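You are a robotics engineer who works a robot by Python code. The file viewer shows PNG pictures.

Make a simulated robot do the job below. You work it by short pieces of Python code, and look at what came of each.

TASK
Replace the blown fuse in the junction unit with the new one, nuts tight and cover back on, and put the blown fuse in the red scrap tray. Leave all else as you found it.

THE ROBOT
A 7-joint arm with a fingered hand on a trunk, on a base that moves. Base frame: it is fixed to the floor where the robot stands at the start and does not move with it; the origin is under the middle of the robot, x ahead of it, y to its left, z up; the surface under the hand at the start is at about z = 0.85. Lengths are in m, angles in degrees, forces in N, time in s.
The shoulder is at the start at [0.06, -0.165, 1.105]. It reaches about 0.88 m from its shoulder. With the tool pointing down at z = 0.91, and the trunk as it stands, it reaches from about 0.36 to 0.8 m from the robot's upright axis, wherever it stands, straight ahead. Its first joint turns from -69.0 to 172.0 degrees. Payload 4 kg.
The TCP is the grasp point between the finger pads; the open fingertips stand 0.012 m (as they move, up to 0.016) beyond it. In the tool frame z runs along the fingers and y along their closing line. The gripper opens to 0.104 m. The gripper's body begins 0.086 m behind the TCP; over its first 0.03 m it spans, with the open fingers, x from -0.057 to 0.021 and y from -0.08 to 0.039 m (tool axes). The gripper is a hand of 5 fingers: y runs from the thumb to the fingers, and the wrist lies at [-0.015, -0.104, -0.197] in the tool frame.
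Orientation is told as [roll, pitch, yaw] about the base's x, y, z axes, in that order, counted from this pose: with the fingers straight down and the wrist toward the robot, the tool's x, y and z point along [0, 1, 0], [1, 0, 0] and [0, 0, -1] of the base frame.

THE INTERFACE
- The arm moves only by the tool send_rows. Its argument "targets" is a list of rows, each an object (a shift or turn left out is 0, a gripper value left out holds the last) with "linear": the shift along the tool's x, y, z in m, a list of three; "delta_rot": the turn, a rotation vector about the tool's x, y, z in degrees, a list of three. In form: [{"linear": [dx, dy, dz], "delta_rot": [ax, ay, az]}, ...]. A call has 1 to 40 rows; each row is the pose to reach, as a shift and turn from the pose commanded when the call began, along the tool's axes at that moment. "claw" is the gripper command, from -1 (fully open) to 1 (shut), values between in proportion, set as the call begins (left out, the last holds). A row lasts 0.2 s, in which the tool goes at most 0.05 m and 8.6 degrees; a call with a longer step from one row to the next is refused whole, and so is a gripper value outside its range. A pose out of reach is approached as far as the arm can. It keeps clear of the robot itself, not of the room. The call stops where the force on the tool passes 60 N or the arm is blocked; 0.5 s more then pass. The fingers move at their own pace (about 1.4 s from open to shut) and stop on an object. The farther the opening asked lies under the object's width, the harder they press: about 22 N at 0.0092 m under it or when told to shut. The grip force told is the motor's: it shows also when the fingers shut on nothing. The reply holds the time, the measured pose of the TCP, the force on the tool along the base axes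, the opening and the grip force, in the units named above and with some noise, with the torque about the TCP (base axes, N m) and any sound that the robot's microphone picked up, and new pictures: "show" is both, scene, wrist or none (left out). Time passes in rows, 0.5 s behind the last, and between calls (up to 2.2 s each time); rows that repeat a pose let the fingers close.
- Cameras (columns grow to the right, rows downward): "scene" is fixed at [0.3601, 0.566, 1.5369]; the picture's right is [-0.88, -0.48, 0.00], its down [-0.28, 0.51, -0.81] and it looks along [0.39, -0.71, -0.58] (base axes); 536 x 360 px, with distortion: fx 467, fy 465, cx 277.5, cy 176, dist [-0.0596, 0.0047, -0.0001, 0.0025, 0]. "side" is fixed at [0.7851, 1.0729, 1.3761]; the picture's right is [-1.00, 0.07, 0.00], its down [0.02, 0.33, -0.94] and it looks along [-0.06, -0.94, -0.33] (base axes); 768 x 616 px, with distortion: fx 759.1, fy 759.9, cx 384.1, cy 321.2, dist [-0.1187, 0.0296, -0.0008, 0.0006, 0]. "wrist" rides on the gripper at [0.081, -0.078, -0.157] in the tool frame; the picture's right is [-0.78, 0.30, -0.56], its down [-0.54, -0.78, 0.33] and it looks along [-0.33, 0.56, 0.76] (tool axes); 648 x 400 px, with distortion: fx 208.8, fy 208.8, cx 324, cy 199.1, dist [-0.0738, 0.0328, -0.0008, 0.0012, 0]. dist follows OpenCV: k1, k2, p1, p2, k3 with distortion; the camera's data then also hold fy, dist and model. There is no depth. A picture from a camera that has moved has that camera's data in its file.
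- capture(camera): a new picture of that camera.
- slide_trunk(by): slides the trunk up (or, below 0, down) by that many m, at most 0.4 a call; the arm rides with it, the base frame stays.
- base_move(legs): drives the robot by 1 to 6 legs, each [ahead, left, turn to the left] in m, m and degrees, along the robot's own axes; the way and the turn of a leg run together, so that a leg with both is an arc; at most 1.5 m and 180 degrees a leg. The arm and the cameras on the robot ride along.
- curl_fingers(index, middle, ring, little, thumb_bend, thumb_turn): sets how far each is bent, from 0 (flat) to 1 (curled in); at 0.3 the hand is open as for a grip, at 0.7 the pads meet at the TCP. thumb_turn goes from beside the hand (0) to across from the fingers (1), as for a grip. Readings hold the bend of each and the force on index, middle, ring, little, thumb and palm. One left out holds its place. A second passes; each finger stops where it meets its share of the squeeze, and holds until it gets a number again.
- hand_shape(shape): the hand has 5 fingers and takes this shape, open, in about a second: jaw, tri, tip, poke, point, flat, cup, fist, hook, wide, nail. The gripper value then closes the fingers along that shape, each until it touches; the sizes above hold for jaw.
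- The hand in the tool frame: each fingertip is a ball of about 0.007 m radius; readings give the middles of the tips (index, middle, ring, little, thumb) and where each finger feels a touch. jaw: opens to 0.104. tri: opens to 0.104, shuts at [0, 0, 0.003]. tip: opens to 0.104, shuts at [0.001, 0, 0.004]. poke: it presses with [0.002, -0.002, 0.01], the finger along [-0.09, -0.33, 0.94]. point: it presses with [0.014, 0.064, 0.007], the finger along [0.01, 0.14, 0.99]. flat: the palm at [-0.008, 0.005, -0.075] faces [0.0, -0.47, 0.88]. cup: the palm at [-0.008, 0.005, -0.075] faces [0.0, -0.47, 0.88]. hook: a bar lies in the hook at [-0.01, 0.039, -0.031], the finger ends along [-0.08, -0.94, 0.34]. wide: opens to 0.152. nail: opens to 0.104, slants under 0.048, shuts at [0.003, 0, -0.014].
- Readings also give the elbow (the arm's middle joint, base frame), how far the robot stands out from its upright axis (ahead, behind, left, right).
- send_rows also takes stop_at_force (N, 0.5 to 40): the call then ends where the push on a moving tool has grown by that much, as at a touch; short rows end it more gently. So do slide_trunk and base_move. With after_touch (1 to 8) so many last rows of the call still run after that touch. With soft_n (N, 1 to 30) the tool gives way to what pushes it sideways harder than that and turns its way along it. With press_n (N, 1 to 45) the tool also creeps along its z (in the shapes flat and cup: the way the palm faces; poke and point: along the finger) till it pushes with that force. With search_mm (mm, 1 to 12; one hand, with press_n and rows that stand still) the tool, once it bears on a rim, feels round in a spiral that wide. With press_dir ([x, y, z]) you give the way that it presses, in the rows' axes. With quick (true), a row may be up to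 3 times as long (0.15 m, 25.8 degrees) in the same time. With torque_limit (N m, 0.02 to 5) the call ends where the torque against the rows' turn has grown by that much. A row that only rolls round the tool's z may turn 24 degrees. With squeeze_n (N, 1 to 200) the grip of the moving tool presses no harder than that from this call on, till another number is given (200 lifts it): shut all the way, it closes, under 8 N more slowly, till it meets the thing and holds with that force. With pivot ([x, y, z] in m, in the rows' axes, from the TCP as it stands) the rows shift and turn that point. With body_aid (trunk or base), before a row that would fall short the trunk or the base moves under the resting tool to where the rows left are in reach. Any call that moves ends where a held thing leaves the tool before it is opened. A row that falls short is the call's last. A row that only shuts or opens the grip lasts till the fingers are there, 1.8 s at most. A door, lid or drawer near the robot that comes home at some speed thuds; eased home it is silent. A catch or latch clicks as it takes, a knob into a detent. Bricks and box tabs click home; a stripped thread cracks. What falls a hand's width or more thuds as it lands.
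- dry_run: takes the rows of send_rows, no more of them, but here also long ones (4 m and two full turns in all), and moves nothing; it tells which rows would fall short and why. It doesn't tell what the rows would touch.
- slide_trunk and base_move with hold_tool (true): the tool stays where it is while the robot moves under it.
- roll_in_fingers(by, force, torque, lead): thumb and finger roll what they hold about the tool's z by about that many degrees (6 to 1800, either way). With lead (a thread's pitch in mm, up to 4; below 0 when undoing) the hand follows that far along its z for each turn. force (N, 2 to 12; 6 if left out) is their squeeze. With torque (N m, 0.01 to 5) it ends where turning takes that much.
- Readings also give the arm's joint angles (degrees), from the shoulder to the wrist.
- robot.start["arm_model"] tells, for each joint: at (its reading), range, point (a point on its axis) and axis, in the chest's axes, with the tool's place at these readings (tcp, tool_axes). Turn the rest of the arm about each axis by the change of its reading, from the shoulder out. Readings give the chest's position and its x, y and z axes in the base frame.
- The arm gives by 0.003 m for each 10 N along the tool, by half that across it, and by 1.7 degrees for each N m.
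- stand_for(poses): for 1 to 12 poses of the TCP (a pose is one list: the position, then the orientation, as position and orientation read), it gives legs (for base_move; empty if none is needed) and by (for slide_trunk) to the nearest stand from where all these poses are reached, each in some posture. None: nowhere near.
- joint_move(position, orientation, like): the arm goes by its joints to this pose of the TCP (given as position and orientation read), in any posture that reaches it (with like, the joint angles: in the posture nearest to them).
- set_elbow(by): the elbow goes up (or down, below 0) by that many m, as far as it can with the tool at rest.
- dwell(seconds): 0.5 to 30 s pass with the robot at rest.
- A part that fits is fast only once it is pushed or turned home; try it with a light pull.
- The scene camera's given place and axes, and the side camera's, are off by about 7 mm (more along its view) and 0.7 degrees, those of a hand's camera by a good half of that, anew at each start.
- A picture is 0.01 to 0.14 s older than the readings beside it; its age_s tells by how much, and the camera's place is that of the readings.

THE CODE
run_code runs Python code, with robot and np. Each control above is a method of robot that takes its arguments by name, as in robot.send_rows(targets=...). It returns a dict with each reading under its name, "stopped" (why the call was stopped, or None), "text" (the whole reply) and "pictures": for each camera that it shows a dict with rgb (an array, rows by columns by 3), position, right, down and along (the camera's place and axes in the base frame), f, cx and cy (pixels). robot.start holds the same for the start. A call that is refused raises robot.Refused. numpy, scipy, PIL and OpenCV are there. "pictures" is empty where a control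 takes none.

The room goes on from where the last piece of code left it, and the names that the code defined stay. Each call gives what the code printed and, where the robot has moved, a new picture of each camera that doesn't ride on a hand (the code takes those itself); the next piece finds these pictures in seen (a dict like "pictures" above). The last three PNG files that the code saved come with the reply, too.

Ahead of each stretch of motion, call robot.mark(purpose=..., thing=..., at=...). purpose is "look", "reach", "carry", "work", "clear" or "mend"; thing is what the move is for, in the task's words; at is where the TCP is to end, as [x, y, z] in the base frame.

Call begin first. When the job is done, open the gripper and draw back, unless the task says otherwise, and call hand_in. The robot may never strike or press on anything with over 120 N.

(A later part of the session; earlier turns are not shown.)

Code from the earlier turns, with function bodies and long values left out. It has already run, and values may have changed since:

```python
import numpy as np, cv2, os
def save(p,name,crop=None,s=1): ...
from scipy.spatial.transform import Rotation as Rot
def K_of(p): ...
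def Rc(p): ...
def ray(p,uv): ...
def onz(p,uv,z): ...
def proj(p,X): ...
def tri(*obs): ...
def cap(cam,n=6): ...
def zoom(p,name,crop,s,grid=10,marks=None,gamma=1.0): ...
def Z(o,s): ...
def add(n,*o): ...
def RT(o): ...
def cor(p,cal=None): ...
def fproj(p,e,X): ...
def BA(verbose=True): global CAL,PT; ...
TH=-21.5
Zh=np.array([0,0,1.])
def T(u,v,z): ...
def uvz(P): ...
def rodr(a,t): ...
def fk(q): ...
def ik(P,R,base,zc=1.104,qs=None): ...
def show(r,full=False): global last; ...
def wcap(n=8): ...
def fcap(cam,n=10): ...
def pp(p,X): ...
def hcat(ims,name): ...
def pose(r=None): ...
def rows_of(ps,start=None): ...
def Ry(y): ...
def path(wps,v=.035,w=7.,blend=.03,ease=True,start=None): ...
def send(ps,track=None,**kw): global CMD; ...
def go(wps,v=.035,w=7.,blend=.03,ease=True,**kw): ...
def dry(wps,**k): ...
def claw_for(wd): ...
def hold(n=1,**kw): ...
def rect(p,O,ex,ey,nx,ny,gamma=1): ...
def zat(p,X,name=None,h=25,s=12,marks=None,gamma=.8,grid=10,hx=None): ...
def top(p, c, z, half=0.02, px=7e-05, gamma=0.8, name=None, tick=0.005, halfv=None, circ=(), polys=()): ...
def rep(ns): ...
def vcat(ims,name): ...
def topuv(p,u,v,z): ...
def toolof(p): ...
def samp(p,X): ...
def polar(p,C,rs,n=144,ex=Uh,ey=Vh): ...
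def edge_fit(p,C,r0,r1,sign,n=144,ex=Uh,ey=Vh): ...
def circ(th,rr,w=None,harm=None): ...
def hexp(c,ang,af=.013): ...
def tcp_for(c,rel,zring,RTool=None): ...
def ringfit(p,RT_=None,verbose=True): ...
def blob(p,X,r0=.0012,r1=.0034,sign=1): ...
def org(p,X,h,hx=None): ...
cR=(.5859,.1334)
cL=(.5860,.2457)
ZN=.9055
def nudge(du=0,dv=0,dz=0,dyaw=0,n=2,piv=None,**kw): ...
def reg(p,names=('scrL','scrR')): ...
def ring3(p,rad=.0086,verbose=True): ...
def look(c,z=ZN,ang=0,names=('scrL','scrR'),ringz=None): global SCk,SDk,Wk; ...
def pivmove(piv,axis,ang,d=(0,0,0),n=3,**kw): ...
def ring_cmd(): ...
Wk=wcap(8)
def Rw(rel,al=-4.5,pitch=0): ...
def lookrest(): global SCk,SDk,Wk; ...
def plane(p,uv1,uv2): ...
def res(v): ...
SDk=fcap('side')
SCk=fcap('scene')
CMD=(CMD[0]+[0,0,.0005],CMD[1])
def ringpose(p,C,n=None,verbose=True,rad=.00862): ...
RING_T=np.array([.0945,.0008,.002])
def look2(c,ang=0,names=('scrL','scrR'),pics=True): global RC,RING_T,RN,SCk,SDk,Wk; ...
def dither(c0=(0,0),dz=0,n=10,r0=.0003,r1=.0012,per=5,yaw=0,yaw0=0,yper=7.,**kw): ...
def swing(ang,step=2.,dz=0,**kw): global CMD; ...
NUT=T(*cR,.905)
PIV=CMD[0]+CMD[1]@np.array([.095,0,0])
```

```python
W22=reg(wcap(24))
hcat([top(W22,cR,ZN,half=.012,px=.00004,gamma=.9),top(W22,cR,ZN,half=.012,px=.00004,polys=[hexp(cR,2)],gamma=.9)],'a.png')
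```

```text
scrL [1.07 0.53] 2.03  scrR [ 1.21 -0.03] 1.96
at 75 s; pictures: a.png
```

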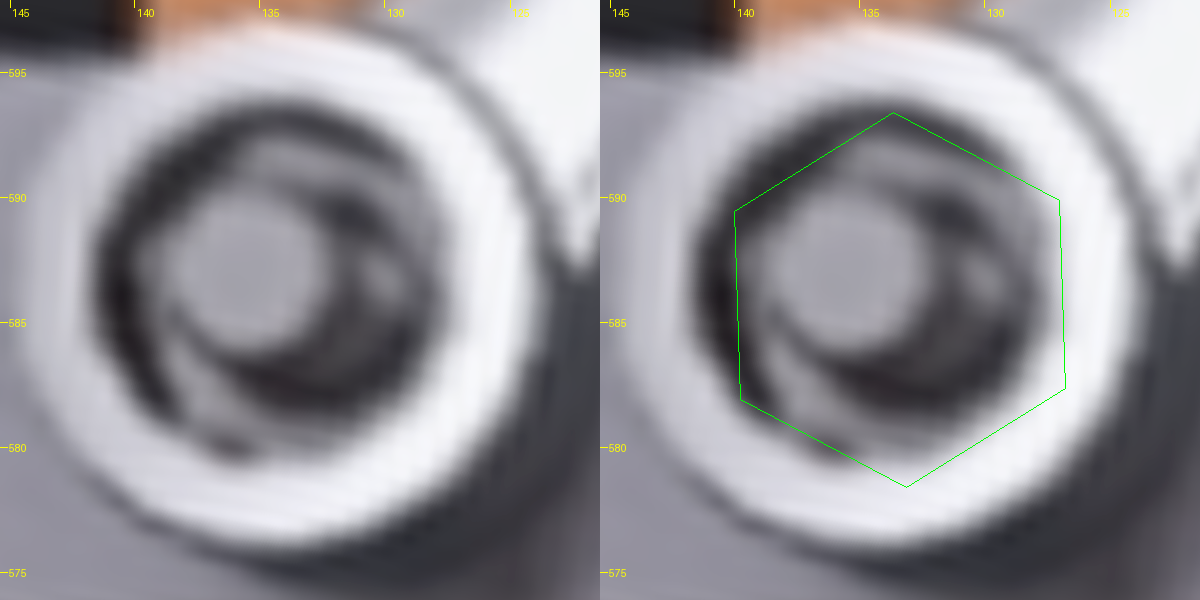

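```python
PIV=PIV-.0005*np.r_[CMD[1][:2,0],0]*0
r=swing(30,step=3,stop_at_force=10,squeeze_n=14)
look2(cR,44)
hcat([top(Wk,cR,ZN,half=.012,px=.00004,gamma=.9),top(Wk,cR,ZN,half=.012,px=.00004,polys=[hexp(cR,44)],gamma=.9)],'a.png')
```

```text
t 77.7 uvz [0.6788 0.1151 0.9099] ori [-0.3, -0.1, 56.0] F(uvz) [ 0.4  0.1 -1.3] tq [0.04, -0.02, -0.02] w 0.0068 g 14.2 [7.2, 6.9, 0.1, 0.1, 13.9, 0.0] stop None
    touch: [[0.0085, 0.0048, 0.0039], [-0.0071, 0.006, 0.0039], -, -, [0.0001, -0.0094, 0.0033]] | joints allow a turn about the tool's z of: [210.0, -120.0]
  torque on the tool about the stud 0.0 F tool [-0.3  0.2  1.3] tips [[0.0089, 0.0083, 0.0036], [-0.0079, 0.0109, 0.0035], [-0.0007, -0.0139, 0.003]]
  scrL [-0.62  0.33] 2.06  scrR [-0.24 -0.53] 2.08
ring [0.5857 0.1321 0.9109] lean U,V deg [0.6 1.5] | tool [ 0.0951 -0.0016 -0.0007] [-0.3  1.6] rms 0.73
tool [0.6789 0.1134 0.9102] bottom-centre minus stud (mm) [-0.3 -1.5 -3.6]
at 78 s; pictures: scene, side, b.png, a.png
```

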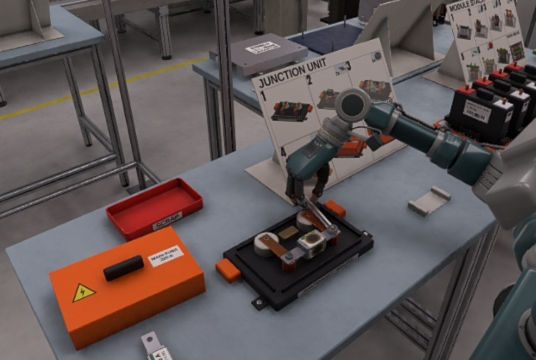

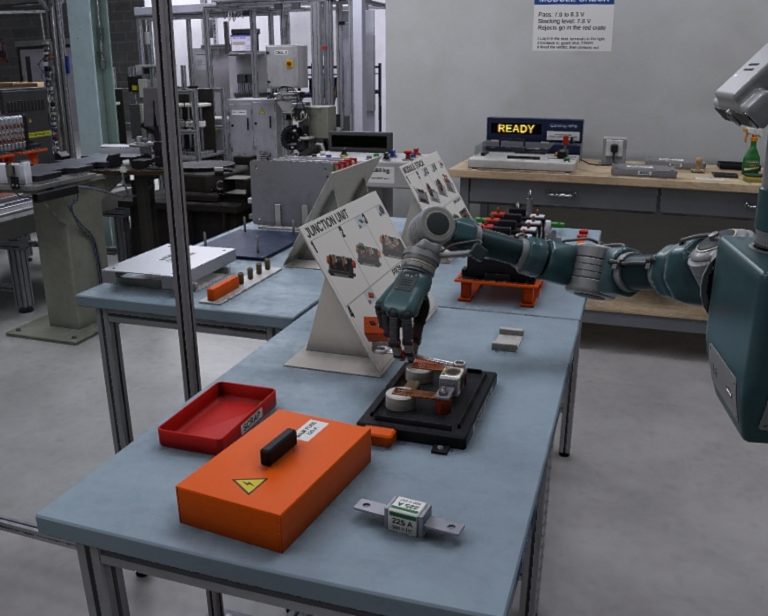

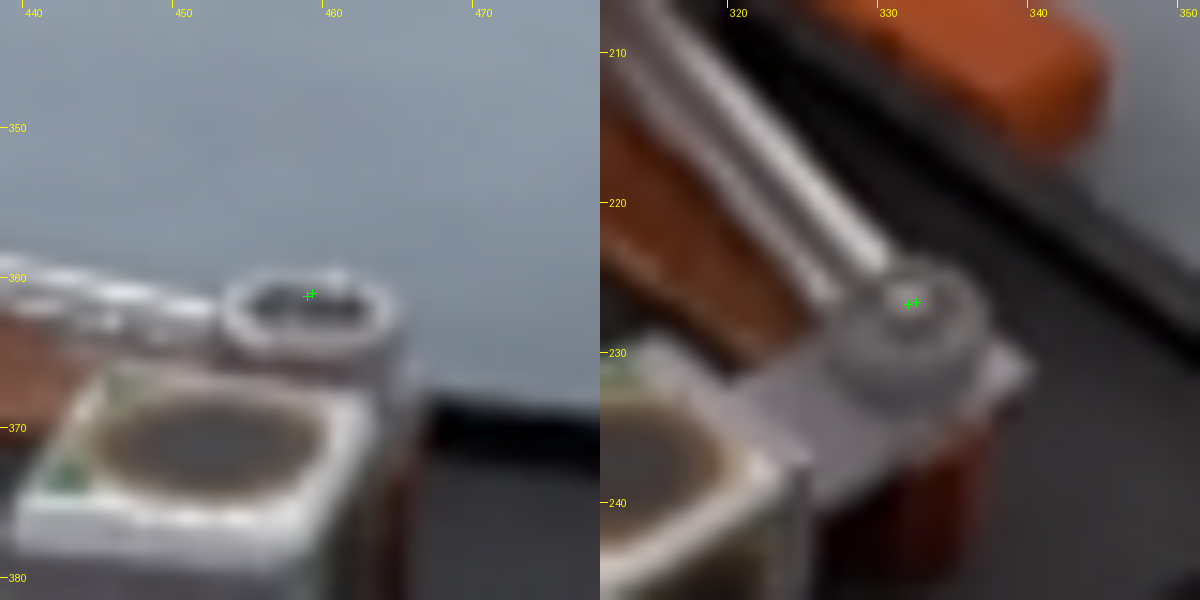

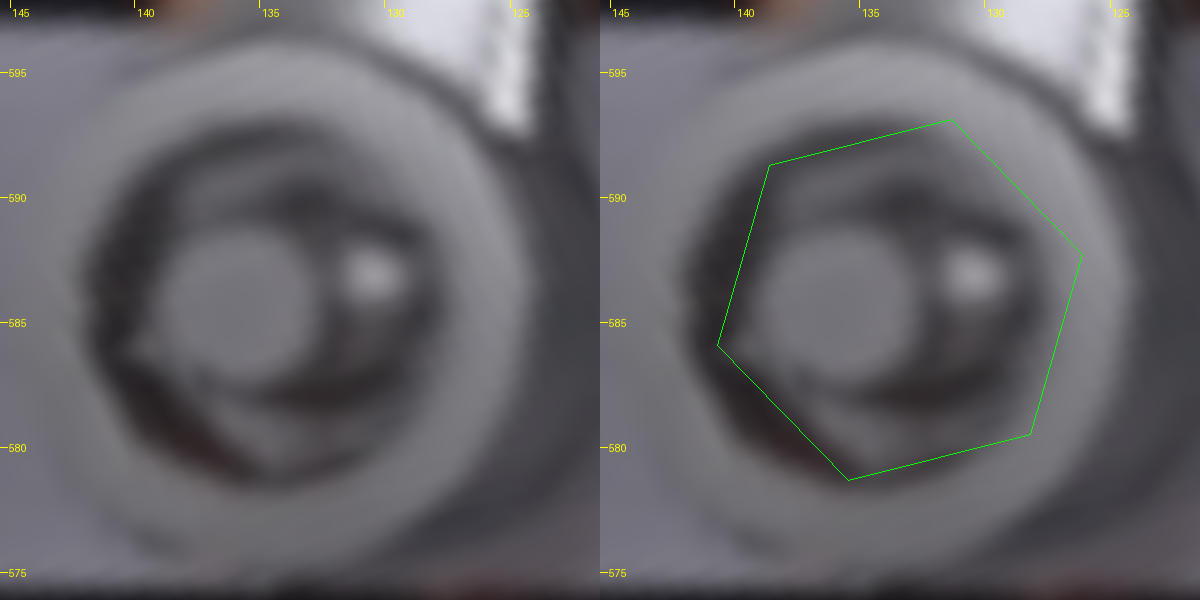

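```python
robot.mark(purpose='carry',thing='wrench to the left nut',at=tcp_for(cL,97,.921)[0].round(4).tolist())
r=nudge(0,0,.009,n=3,stop_at_force=3)
look2(cR,44)
```

```text
t 78.7 uvz [0.6801 0.1139 0.9179] ori [-0.1, 0.0, 55.8] F(uvz) [-0.3  0.1 -1.7] tq [-0.02, -0.02, -0.03] w 0.0069 g 13.6 [6.7, 7.4, 0.0, 0.1, 14.0, 0.0] stop None
    touch: [[0.0099, 0.005, 0.004], [-0.008, 0.0052, 0.0039], -, -, [0.0002, -0.0086, 0.0028]] | joints allow a turn about the tool's z of: [210.0, -120.0]
  scrL [-0.59 -0.13] 1.92  scrR [-0.17 -0.41] 2.0
ring [0.5849 0.1276 0.925 ] lean U,V deg [15.8 -6.1] | tool [ 0.0947 -0.0069 -0.0074] [-16.8  -2.5] rms 2.0
tool [0.6788 0.1139 0.9178] bottom-centre minus stud (mm) [-3.5 -4.8 10.9]
at 79 s; pictures: scene, side, a.png, b.png
```

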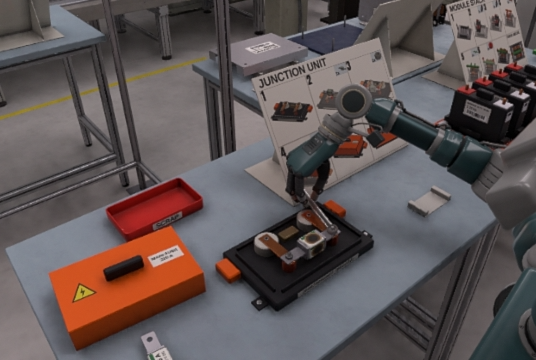

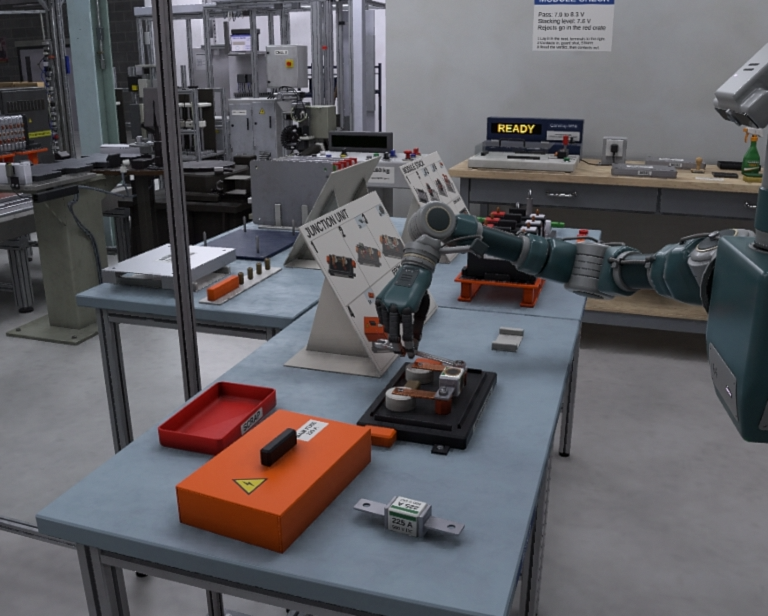

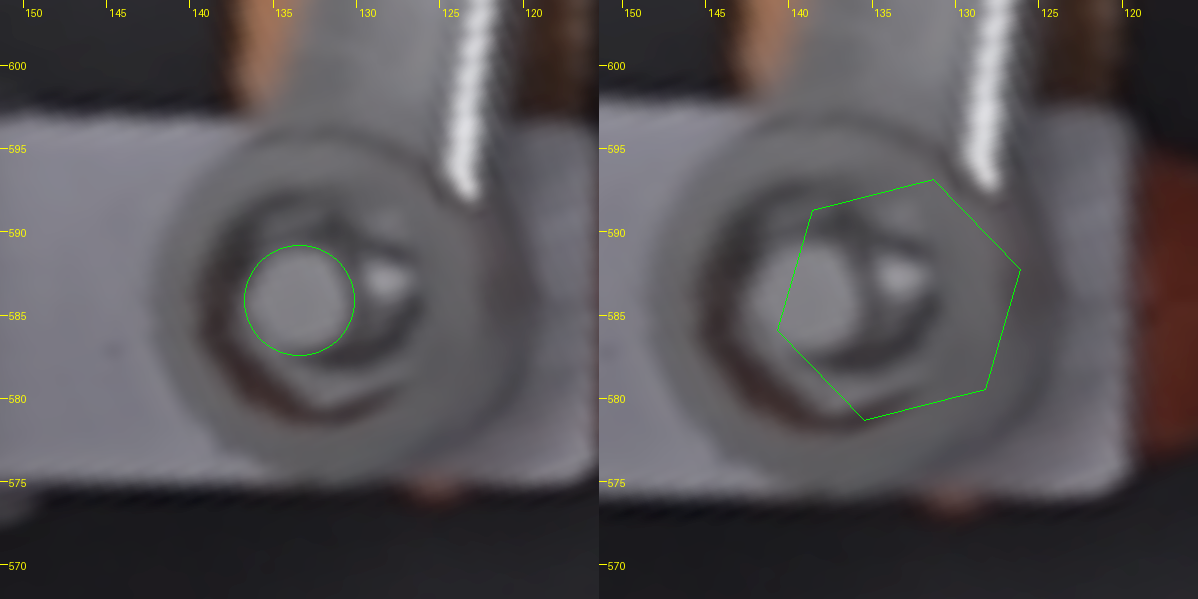

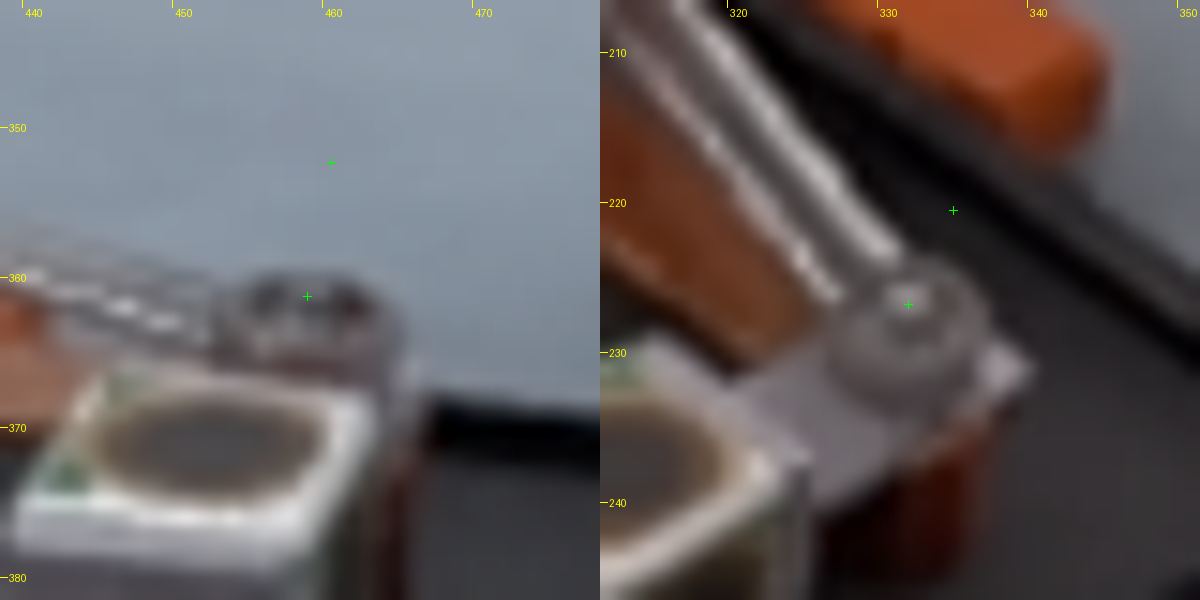

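```python
def wig(dz0,dz1,pitch=0,n=8,rr=.0008,per=4,**kw):
    """pitch>0: ring end down, about the TCP; jiggle along and across the handle"""
    P,R=CMD;ps=[];xh=np.r_[R[:2,0],0];xh/=np.linalg.norm(xh);yh=np.cross(Zh,xh)
    for k in range(1,n+1):
        f=min(1,k/2);g=max(0,(k-2)/(n-2));a=2*np.pi*k/per;amp=rr*(k<n)
        ps.append((P+Zh*(dz0*f+(dz1-dz0)*g)+amp*(np.sin(a)*xh+np.cos(a)*yh*.5),rodr(yh,np.radians(pitch*f))@R))
    return send(ps,**kw)
r=wig(-.004,0,pitch=-4,n=7)
RING_T=np.array([.095,-.001,.0065])
look2(cR,44)
```

```text
t 80.2 uvz [0.6787 0.1135 0.918 ] ori [4.2, 0.1, 56.2] F(uvz) [ 0.1  0.8 -0.7] tq [0.0, 0.0, 0.0] w 0.0073 g 14.2 [6.7, 7.5, 0.1, 0.1, 14.2, 0.0] stop None
    touch: [[0.0103, 0.0037, 0.0033], [-0.0087, 0.0052, 0.0041], -, -, [0.0, -0.0086, 0.003]] | joints allow a turn about the tool's z of: [220.0, -120.0]
  scrL [-1.45  0.25] 2.0  scrR [-1.15 -0.21] 1.97
ring [0.5859 0.1295 0.9242] lean U,V deg [4.4 2.4] | tool [ 0.0951 -0.004   0.0005] [0.5 3.1] rms 0.76
tool [0.6794 0.1132 0.9175] bottom-centre minus stud (mm) [-0.7 -4.2  9.8]
at 80 s; pictures: scene, side, a.png, b.png
```

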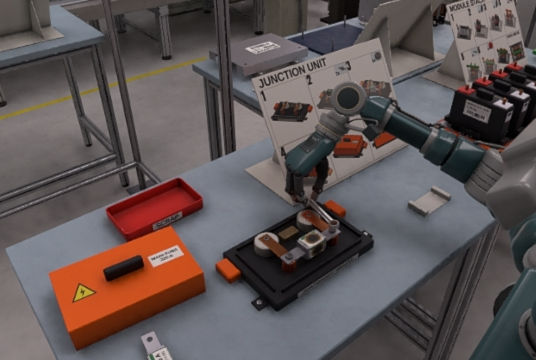

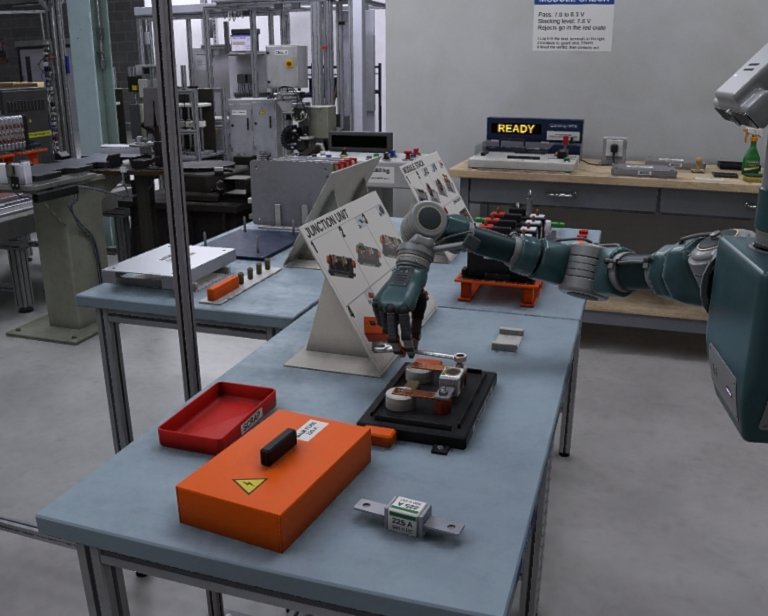

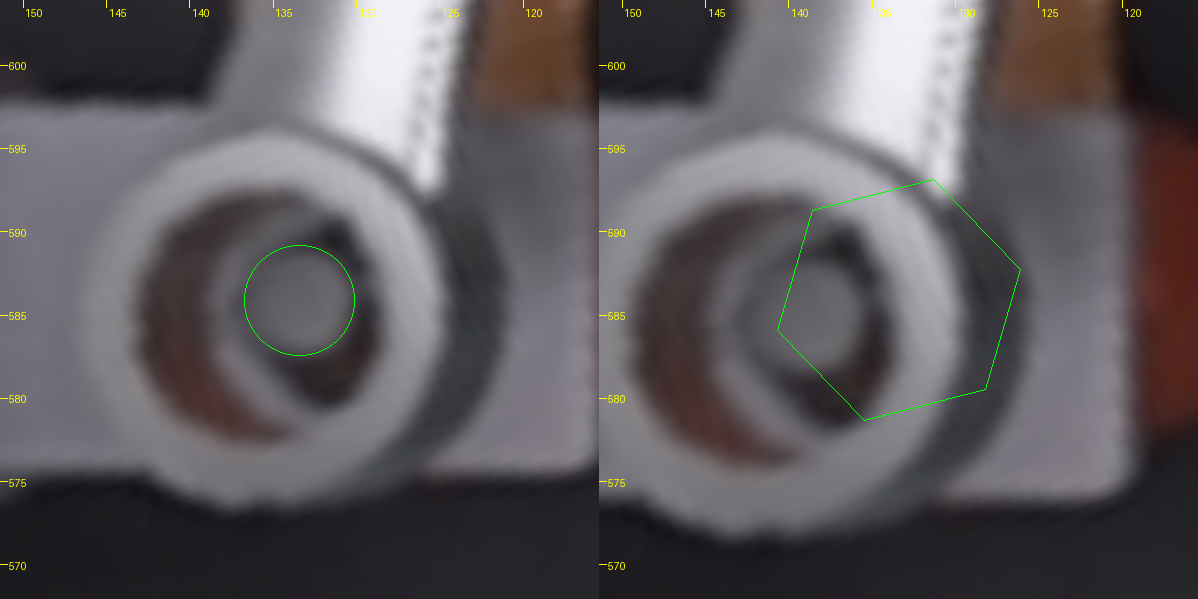

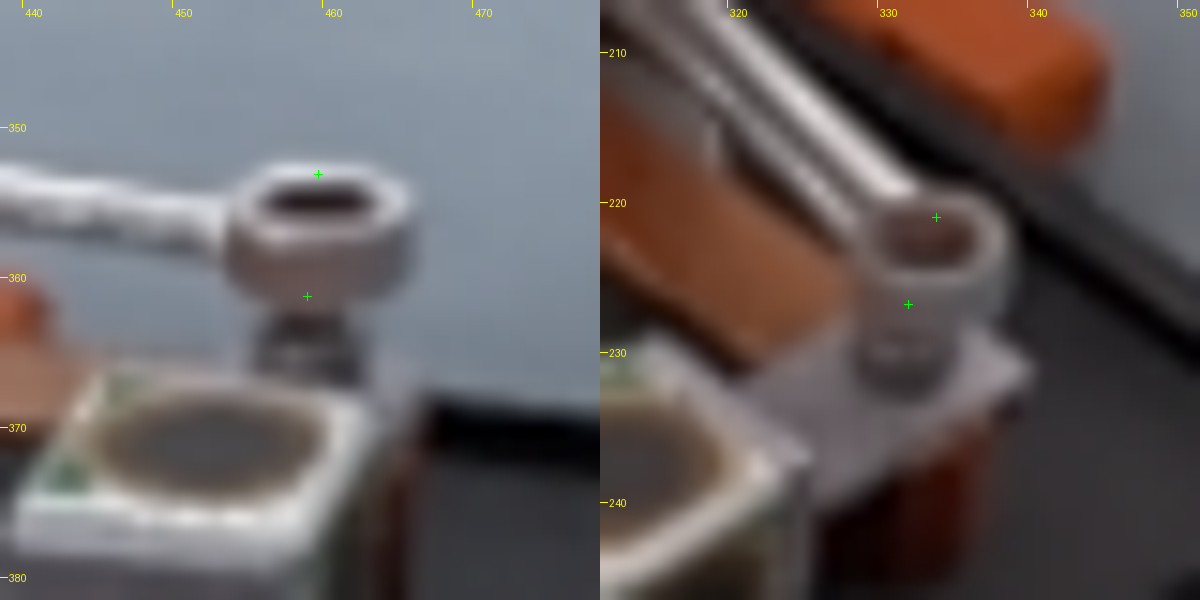

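```python
RING_T=np.array([.095,-.0025,.0038])
Ph,Rh=tcp_for(cL,96.3,.9225)
wps=[(CMD[0]+[0,0,.024],Ry(TH+80)),(Ph+[0,0,.016],Rh),(Ph,Rh)]
dry(wps)
r=go(wps,v=.025,blend=.012)
print(r['fingertips'],r['joint angles'])
look2(cL,6.5,names=('scrL',))
save(Wk,'w.png',s=2)
```

```text
every row is in reach
fingertips at the last pose, as now bent (base frame): [[0.722, 0.002, 0.921], [0.738, -0.002, 0.921], [0.751, -0.021, 0.991], [0.762, -0.024, 0.996], [0.724, -0.023, 0.922]]
t 82.5 uvz [0.6802 0.2585 0.9248] ori [0.3, -0.2, 74.4] F(uvz) [-0.6  0.4 -0.5] tq [0.01, -0.03, 0.02] w 0.0073 g 14.0 [6.9, 6.9, 0.0, 0.0, 13.9, 0.0] stop None
    touch: [[0.0089, 0.0048, 0.0036], [-0.0079, 0.0053, 0.0037], -, -, [0.0013, -0.0088, 0.0032]] | joints allow a turn about the tool's z of: [230.0, -120.0]
[[0.0089, 0.0083, 0.0036], [-0.0071, 0.0095, 0.0039], [-0.0248, -0.0049, -0.0662], [-0.037, -0.0047, -0.0713], [0.0006, -0.0135, 0.0026]] [66.2, 40.2, -48.3, 82.7, 97.3, -89.1, -50.2]
  scrL [-0.91 -1.57] 2.14
ring [0.5863 0.2451 0.9261] lean U,V deg [-2.3  2.2] | tool [ 0.0951 -0.0034 -0.0004] [2.4 2.7] rms 0.82
tool [0.6805 0.2585 0.9252] bottom-centre minus stud (mm) [ 0.7 -0.9 11.6]
at 82 s; pictures: scene, side, a.png, b.png, w.png
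```

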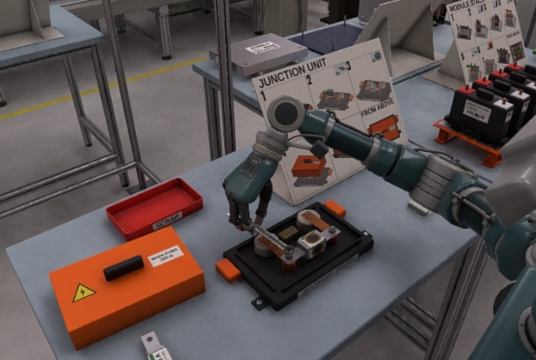

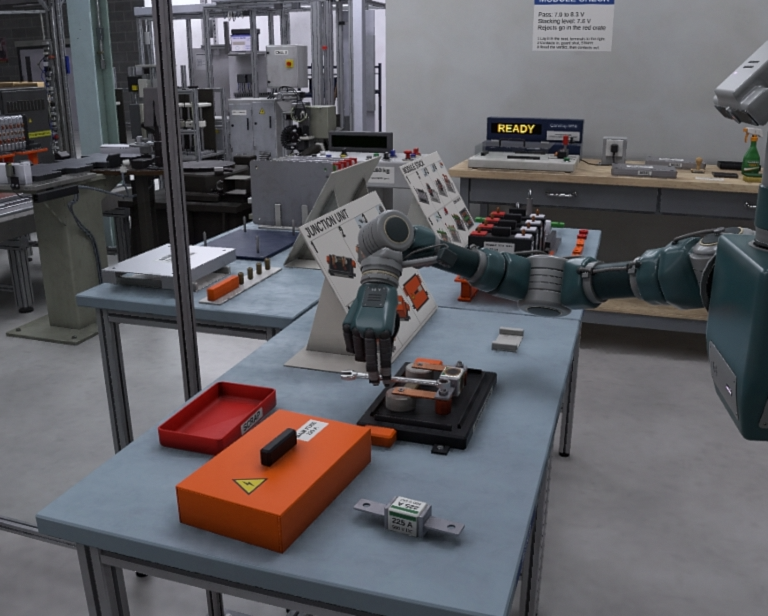

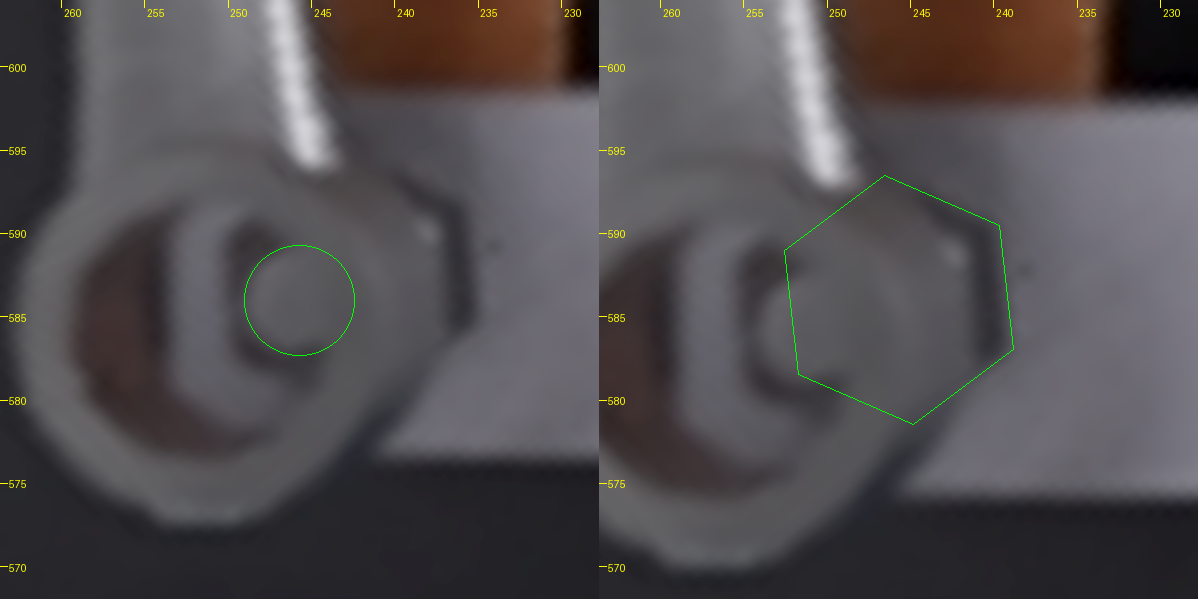

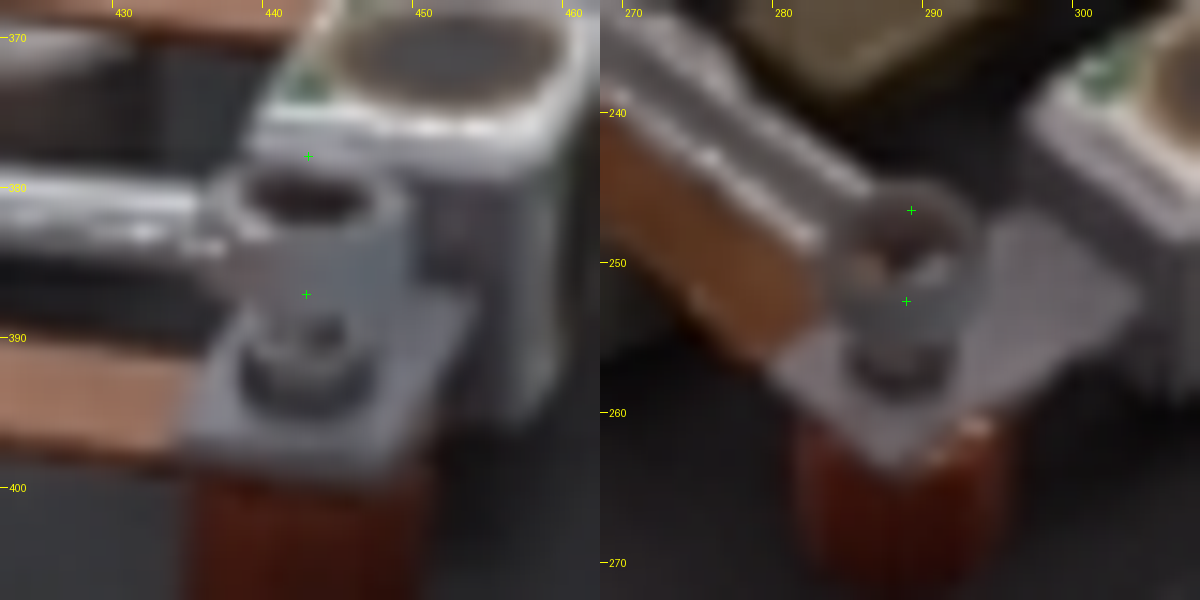

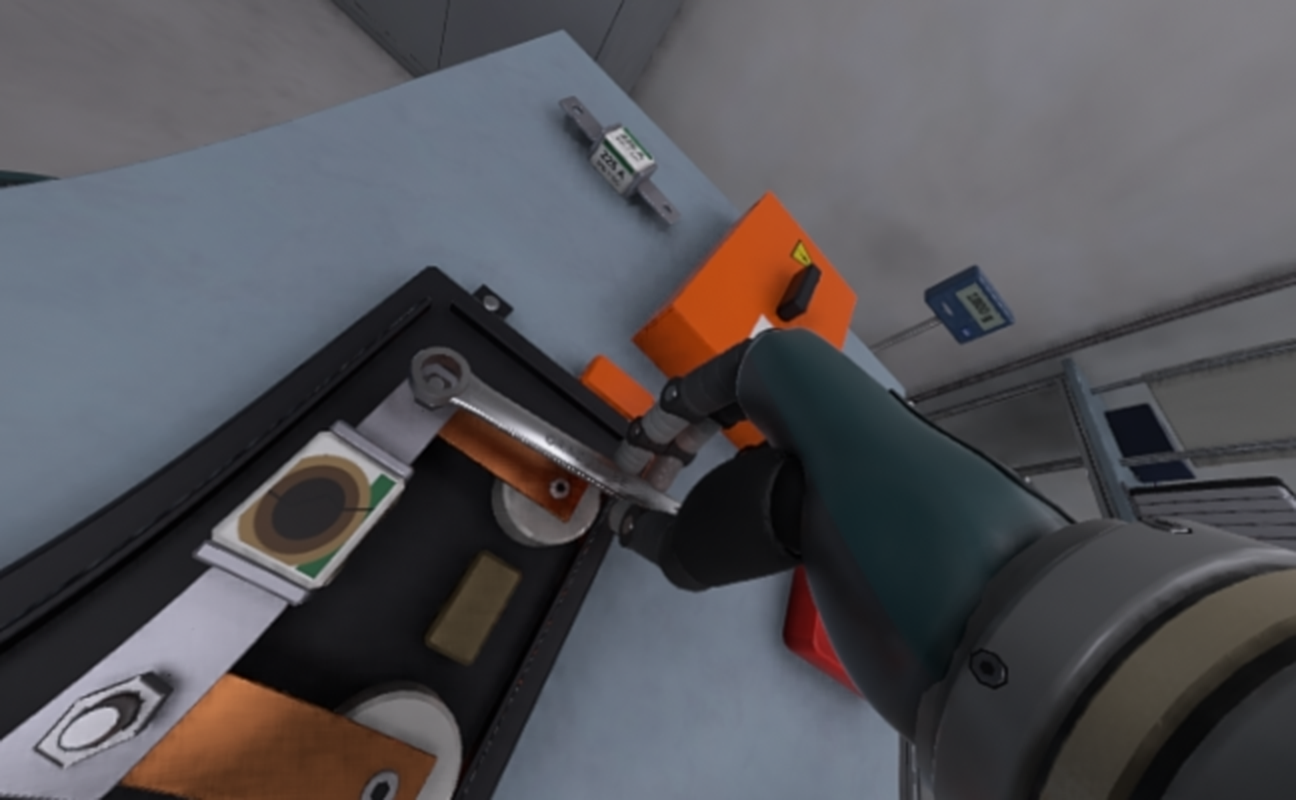

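```python
def fix3(c,sd_xy,sc_xy=None):
    global RC,RING_T
    o1=org(SDk,T(*c,.91),20);o2=org(SCk,T(*c,.91),20)
    ob=[(cor(Wk),tuple(pp(Wk,RC)[0]))]*4+[(cor(SDk),Z(o1,15)(*sd_xy))]*2
    if sc_xy: ob.append((cor(SCk),Z(o2,15)(sc_xy[0]-600,sc_xy[1])))
    RC,e=tri(*ob);Pt,Rt=toolof(Wk);RING_T=Rt.T@(RC-Pt)
    off=(uvz(RC-RN*.009)-[c[0],c[1],ZN]);print('ring',uvz(RC).round(4),e[3:],'tool',RING_T.round(4),'offset',(off*1000).round(1));return off
off=fix3(cL,(307,198),(903,245))
robot.mark(purpose='carry',thing='wrench onto the left nut',at=(CMD[0]+T(0,-.001,-.014)).round(4).tolist())
r=nudge(-off[0],-off[1],-(off[2]+.002),n=3)
look2(cL,6.5,names=('scrL',))
```

```text
ring [0.5858 0.2469 0.9222] [0.1, 0.2, 0.2, 0.3] tool [ 0.0955 -0.0016  0.0035] offset [0.1 0.9 7.7]
t 83.5 uvz [0.6819 0.2579 0.9152] ori [0.2, 0.0, 74.7] F(uvz) [ 0.3  0.3 -1.1] tq [-0.02, -0.02, 0.01] w 0.0073 g 14.1 [7.0, 6.9, 0.0, 0.0, 13.8, 0.0] stop None
    touch: [[0.009, 0.005, 0.005], [-0.008, 0.0052, 0.0042], -, -, [0.0006, -0.0084, 0.0037]] | joints allow a turn about the tool's z of: [230.0, -120.0]
  scrL [ 0.6  -0.07] 2.14
ring [0.5868 0.2433 0.9188] lean U,V deg [-1.2  0.3] | tool [ 0.0951 -0.0033 -0.003 ] [1.2 0.5] rms 1.01
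tool [0.6809 0.257  0.9157] bottom-centre minus stud (mm) [ 1.  -2.5  4.3]
at 83 s; pictures: scene, side, a.png, b.png
```

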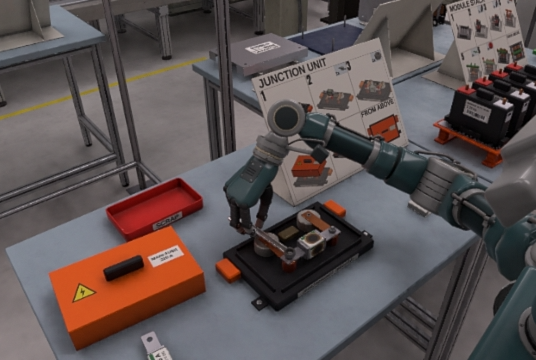

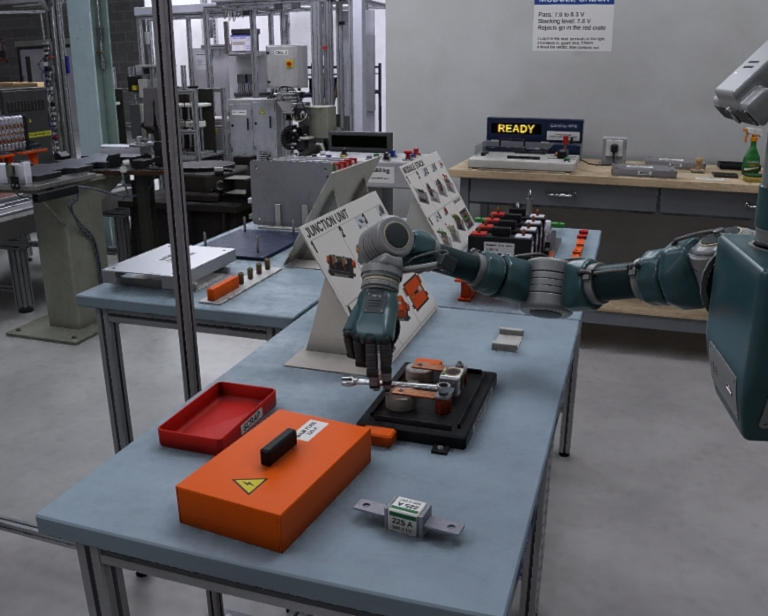

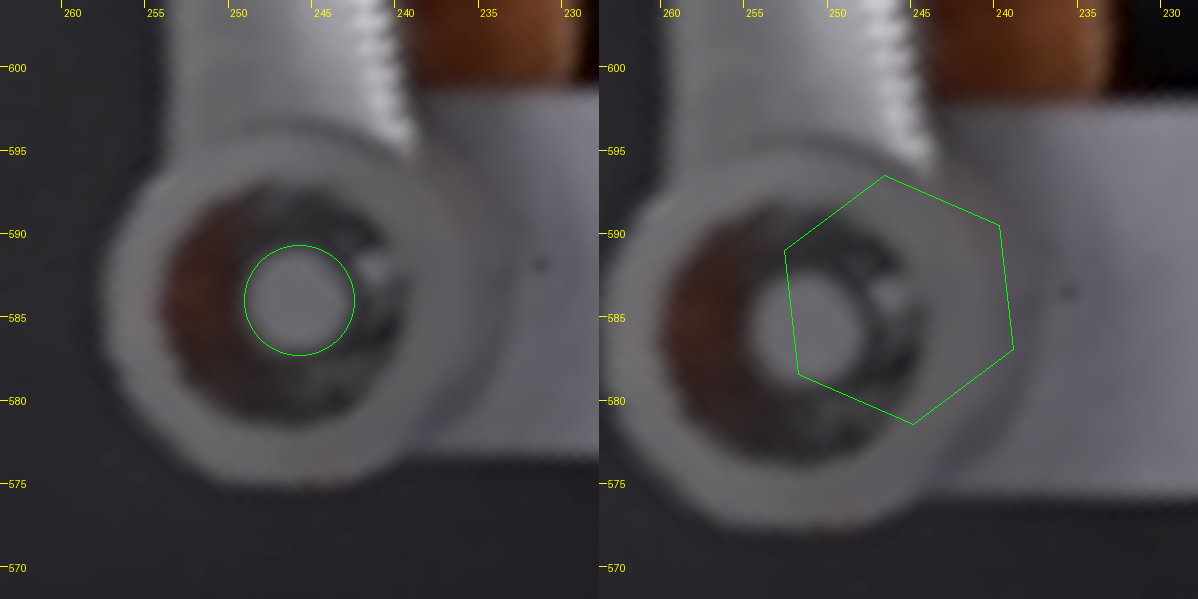

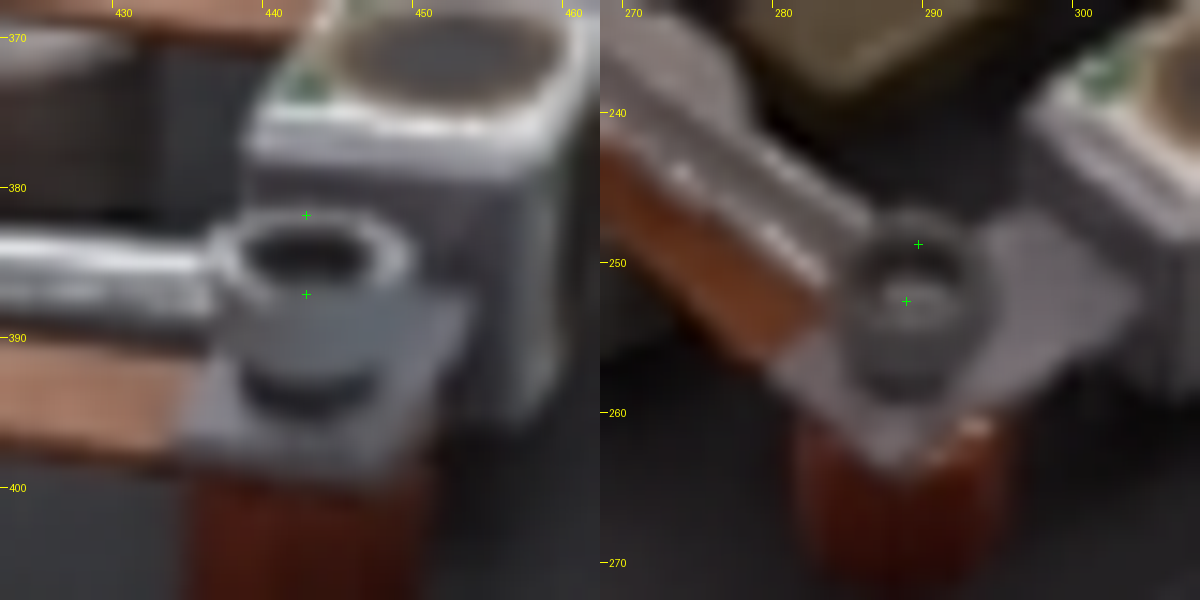

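```python
off=fix3(cL,(307,257),(908,278))
r=dither((-off[0],-off[1]),-.0025,n=8,r1=.001)
RING_T=RING_T+[0,0,.001]
look2(cL,6.5,names=('scrL',))
```

```text
ring [0.5862 0.2451 0.9148] [0.1, 0.1, 0.1, 0.3] tool [ 0.0954 -0.0014  0.001 ] offset [ 0.4 -0.7  0.3]
t 85.4 uvz [0.6813 0.2575 0.9124] ori [0.2, 0.0, 74.7] F(uvz) [1.9 1.2 0. ] tq [0.01, 0.0, 0.01] w 0.0073 g 14.5 [6.9, 7.6, 0.0, 0.1, 14.2, 0.1] stop None
    touch: [[0.0093, 0.0054, 0.0044], [-0.0083, 0.0051, 0.0045], -, -, [0.0005, -0.0089, 0.0035]] | joints allow a turn about the tool's z of: [230.0, -120.0]
  scrL [ 0.1  -1.02] 2.12
ring [0.5864 0.2447 0.9126] lean U,V deg [-2.   2.9] | tool [ 0.0948 -0.0026 -0.    ] [1.9 3.1] rms 1.12
tool [0.6804 0.2575 0.9122] bottom-centre minus stud (mm) [ 0.7 -1.5 -1.9]
at 85 s; pictures: scene, side, a.png, b.png
```

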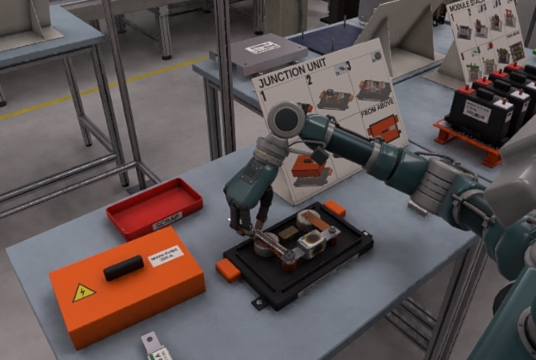

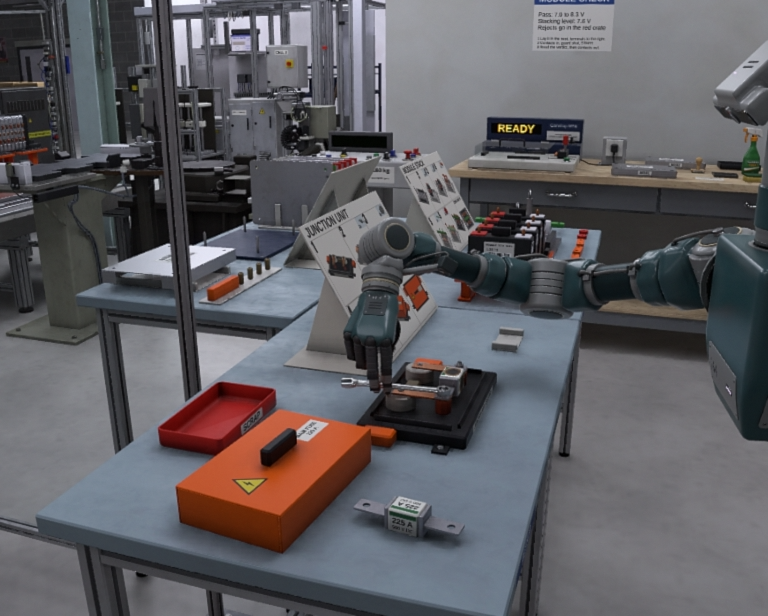

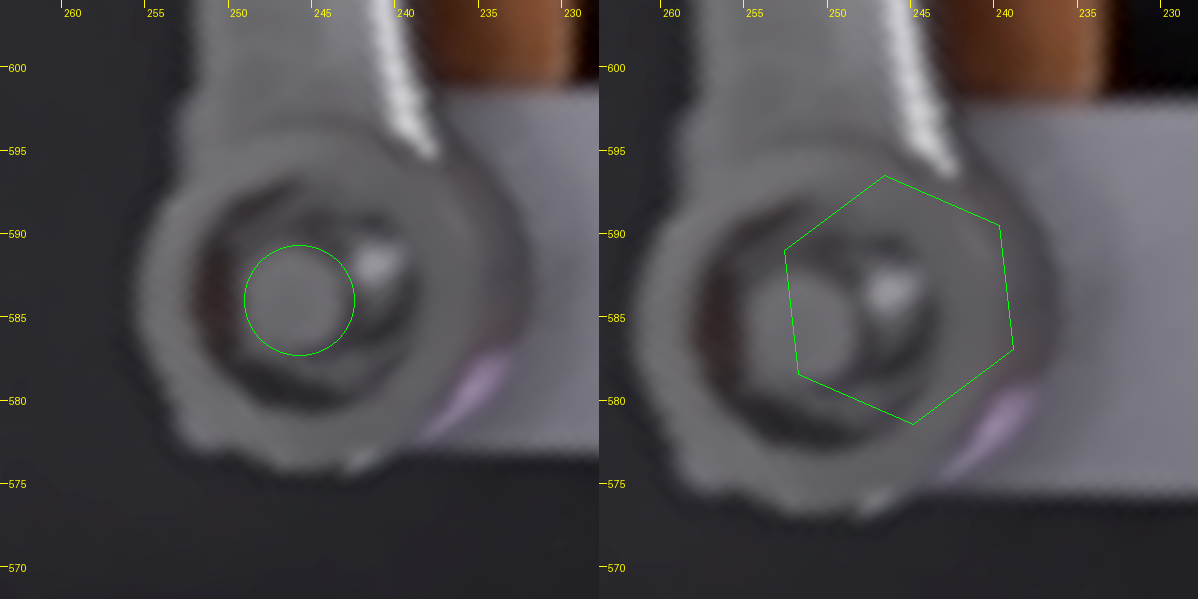

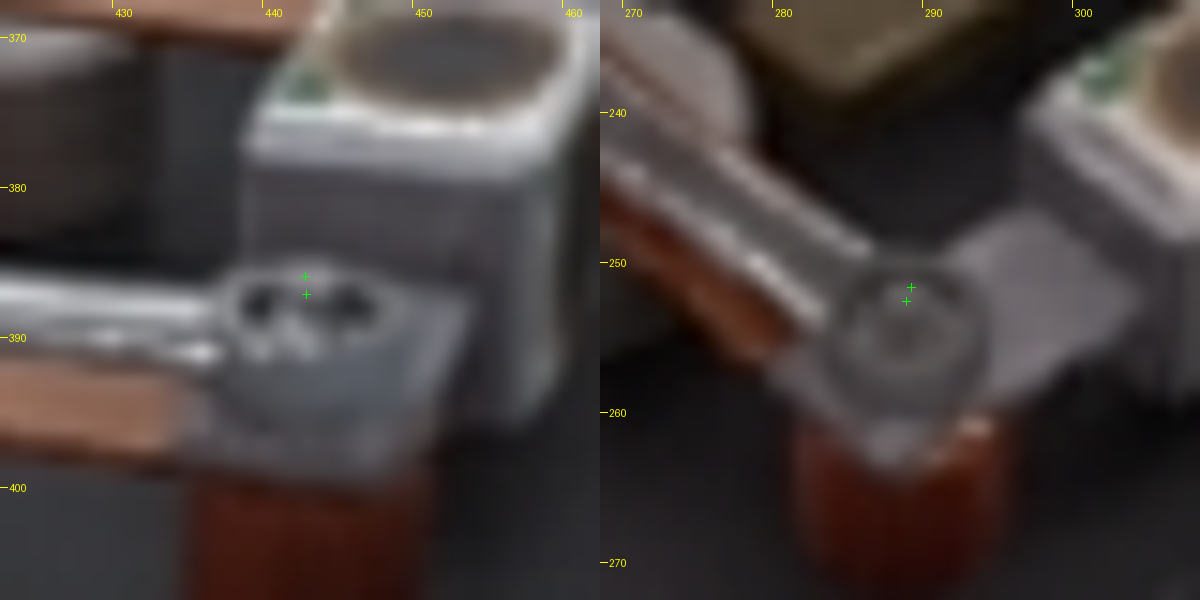

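```python
RING_T=np.array([.095,-.0015,.002])
NUT=T(*cL,.905);PIV=CMD[0]+CMD[1]@np.array([.0945,-.0015,0])
robot.mark(purpose='work',thing='left nut, loosen with the wrench',at=(PIV+rodr(Zh,np.radians(30))@(CMD[0]-PIV)).round(4).tolist())
r=swing(12,step=1.2,dz=-.002,stop_at_force=4)
Wk=reg(wcap(12),('scrL',))
hcat([top(Wk,cL,ZN,half=.012,px=.00004,gamma=.6),top(Wk,cL,ZN,half=.012,px=.00004,polys=[hexp(cL,6.5)],gamma=.6)],'a.png')
```

```text
t 87.9 uvz [0.6758 0.2765 0.9111] ori [-0.2, -0.1, 86.5] F(uvz) [ 0.7  0.3 -0.6] tq [-0.01, -0.03, -0.01] w 0.0073 g 13.8 [6.6, 7.5, 0.0, 0.0, 14.3, 0.0] stop None
    touch: [[0.0101, 0.0047, 0.0038], [-0.0078, 0.0051, 0.004], -, -, [0.0001, -0.01, 0.0028]] | joints allow a turn about the tool's z of: [240.0, -110.0]
  torque on the tool about the stud -0.01 F tool [-0.7  0.   0.6] tips [[0.01, 0.0096, 0.0042], [-0.0081, 0.0102, 0.0031], [-0.0005, -0.0136, 0.003]]
  scrL [ 0.78 -1.64] 2.1
at 88 s; pictures: scene, side, a.png
```

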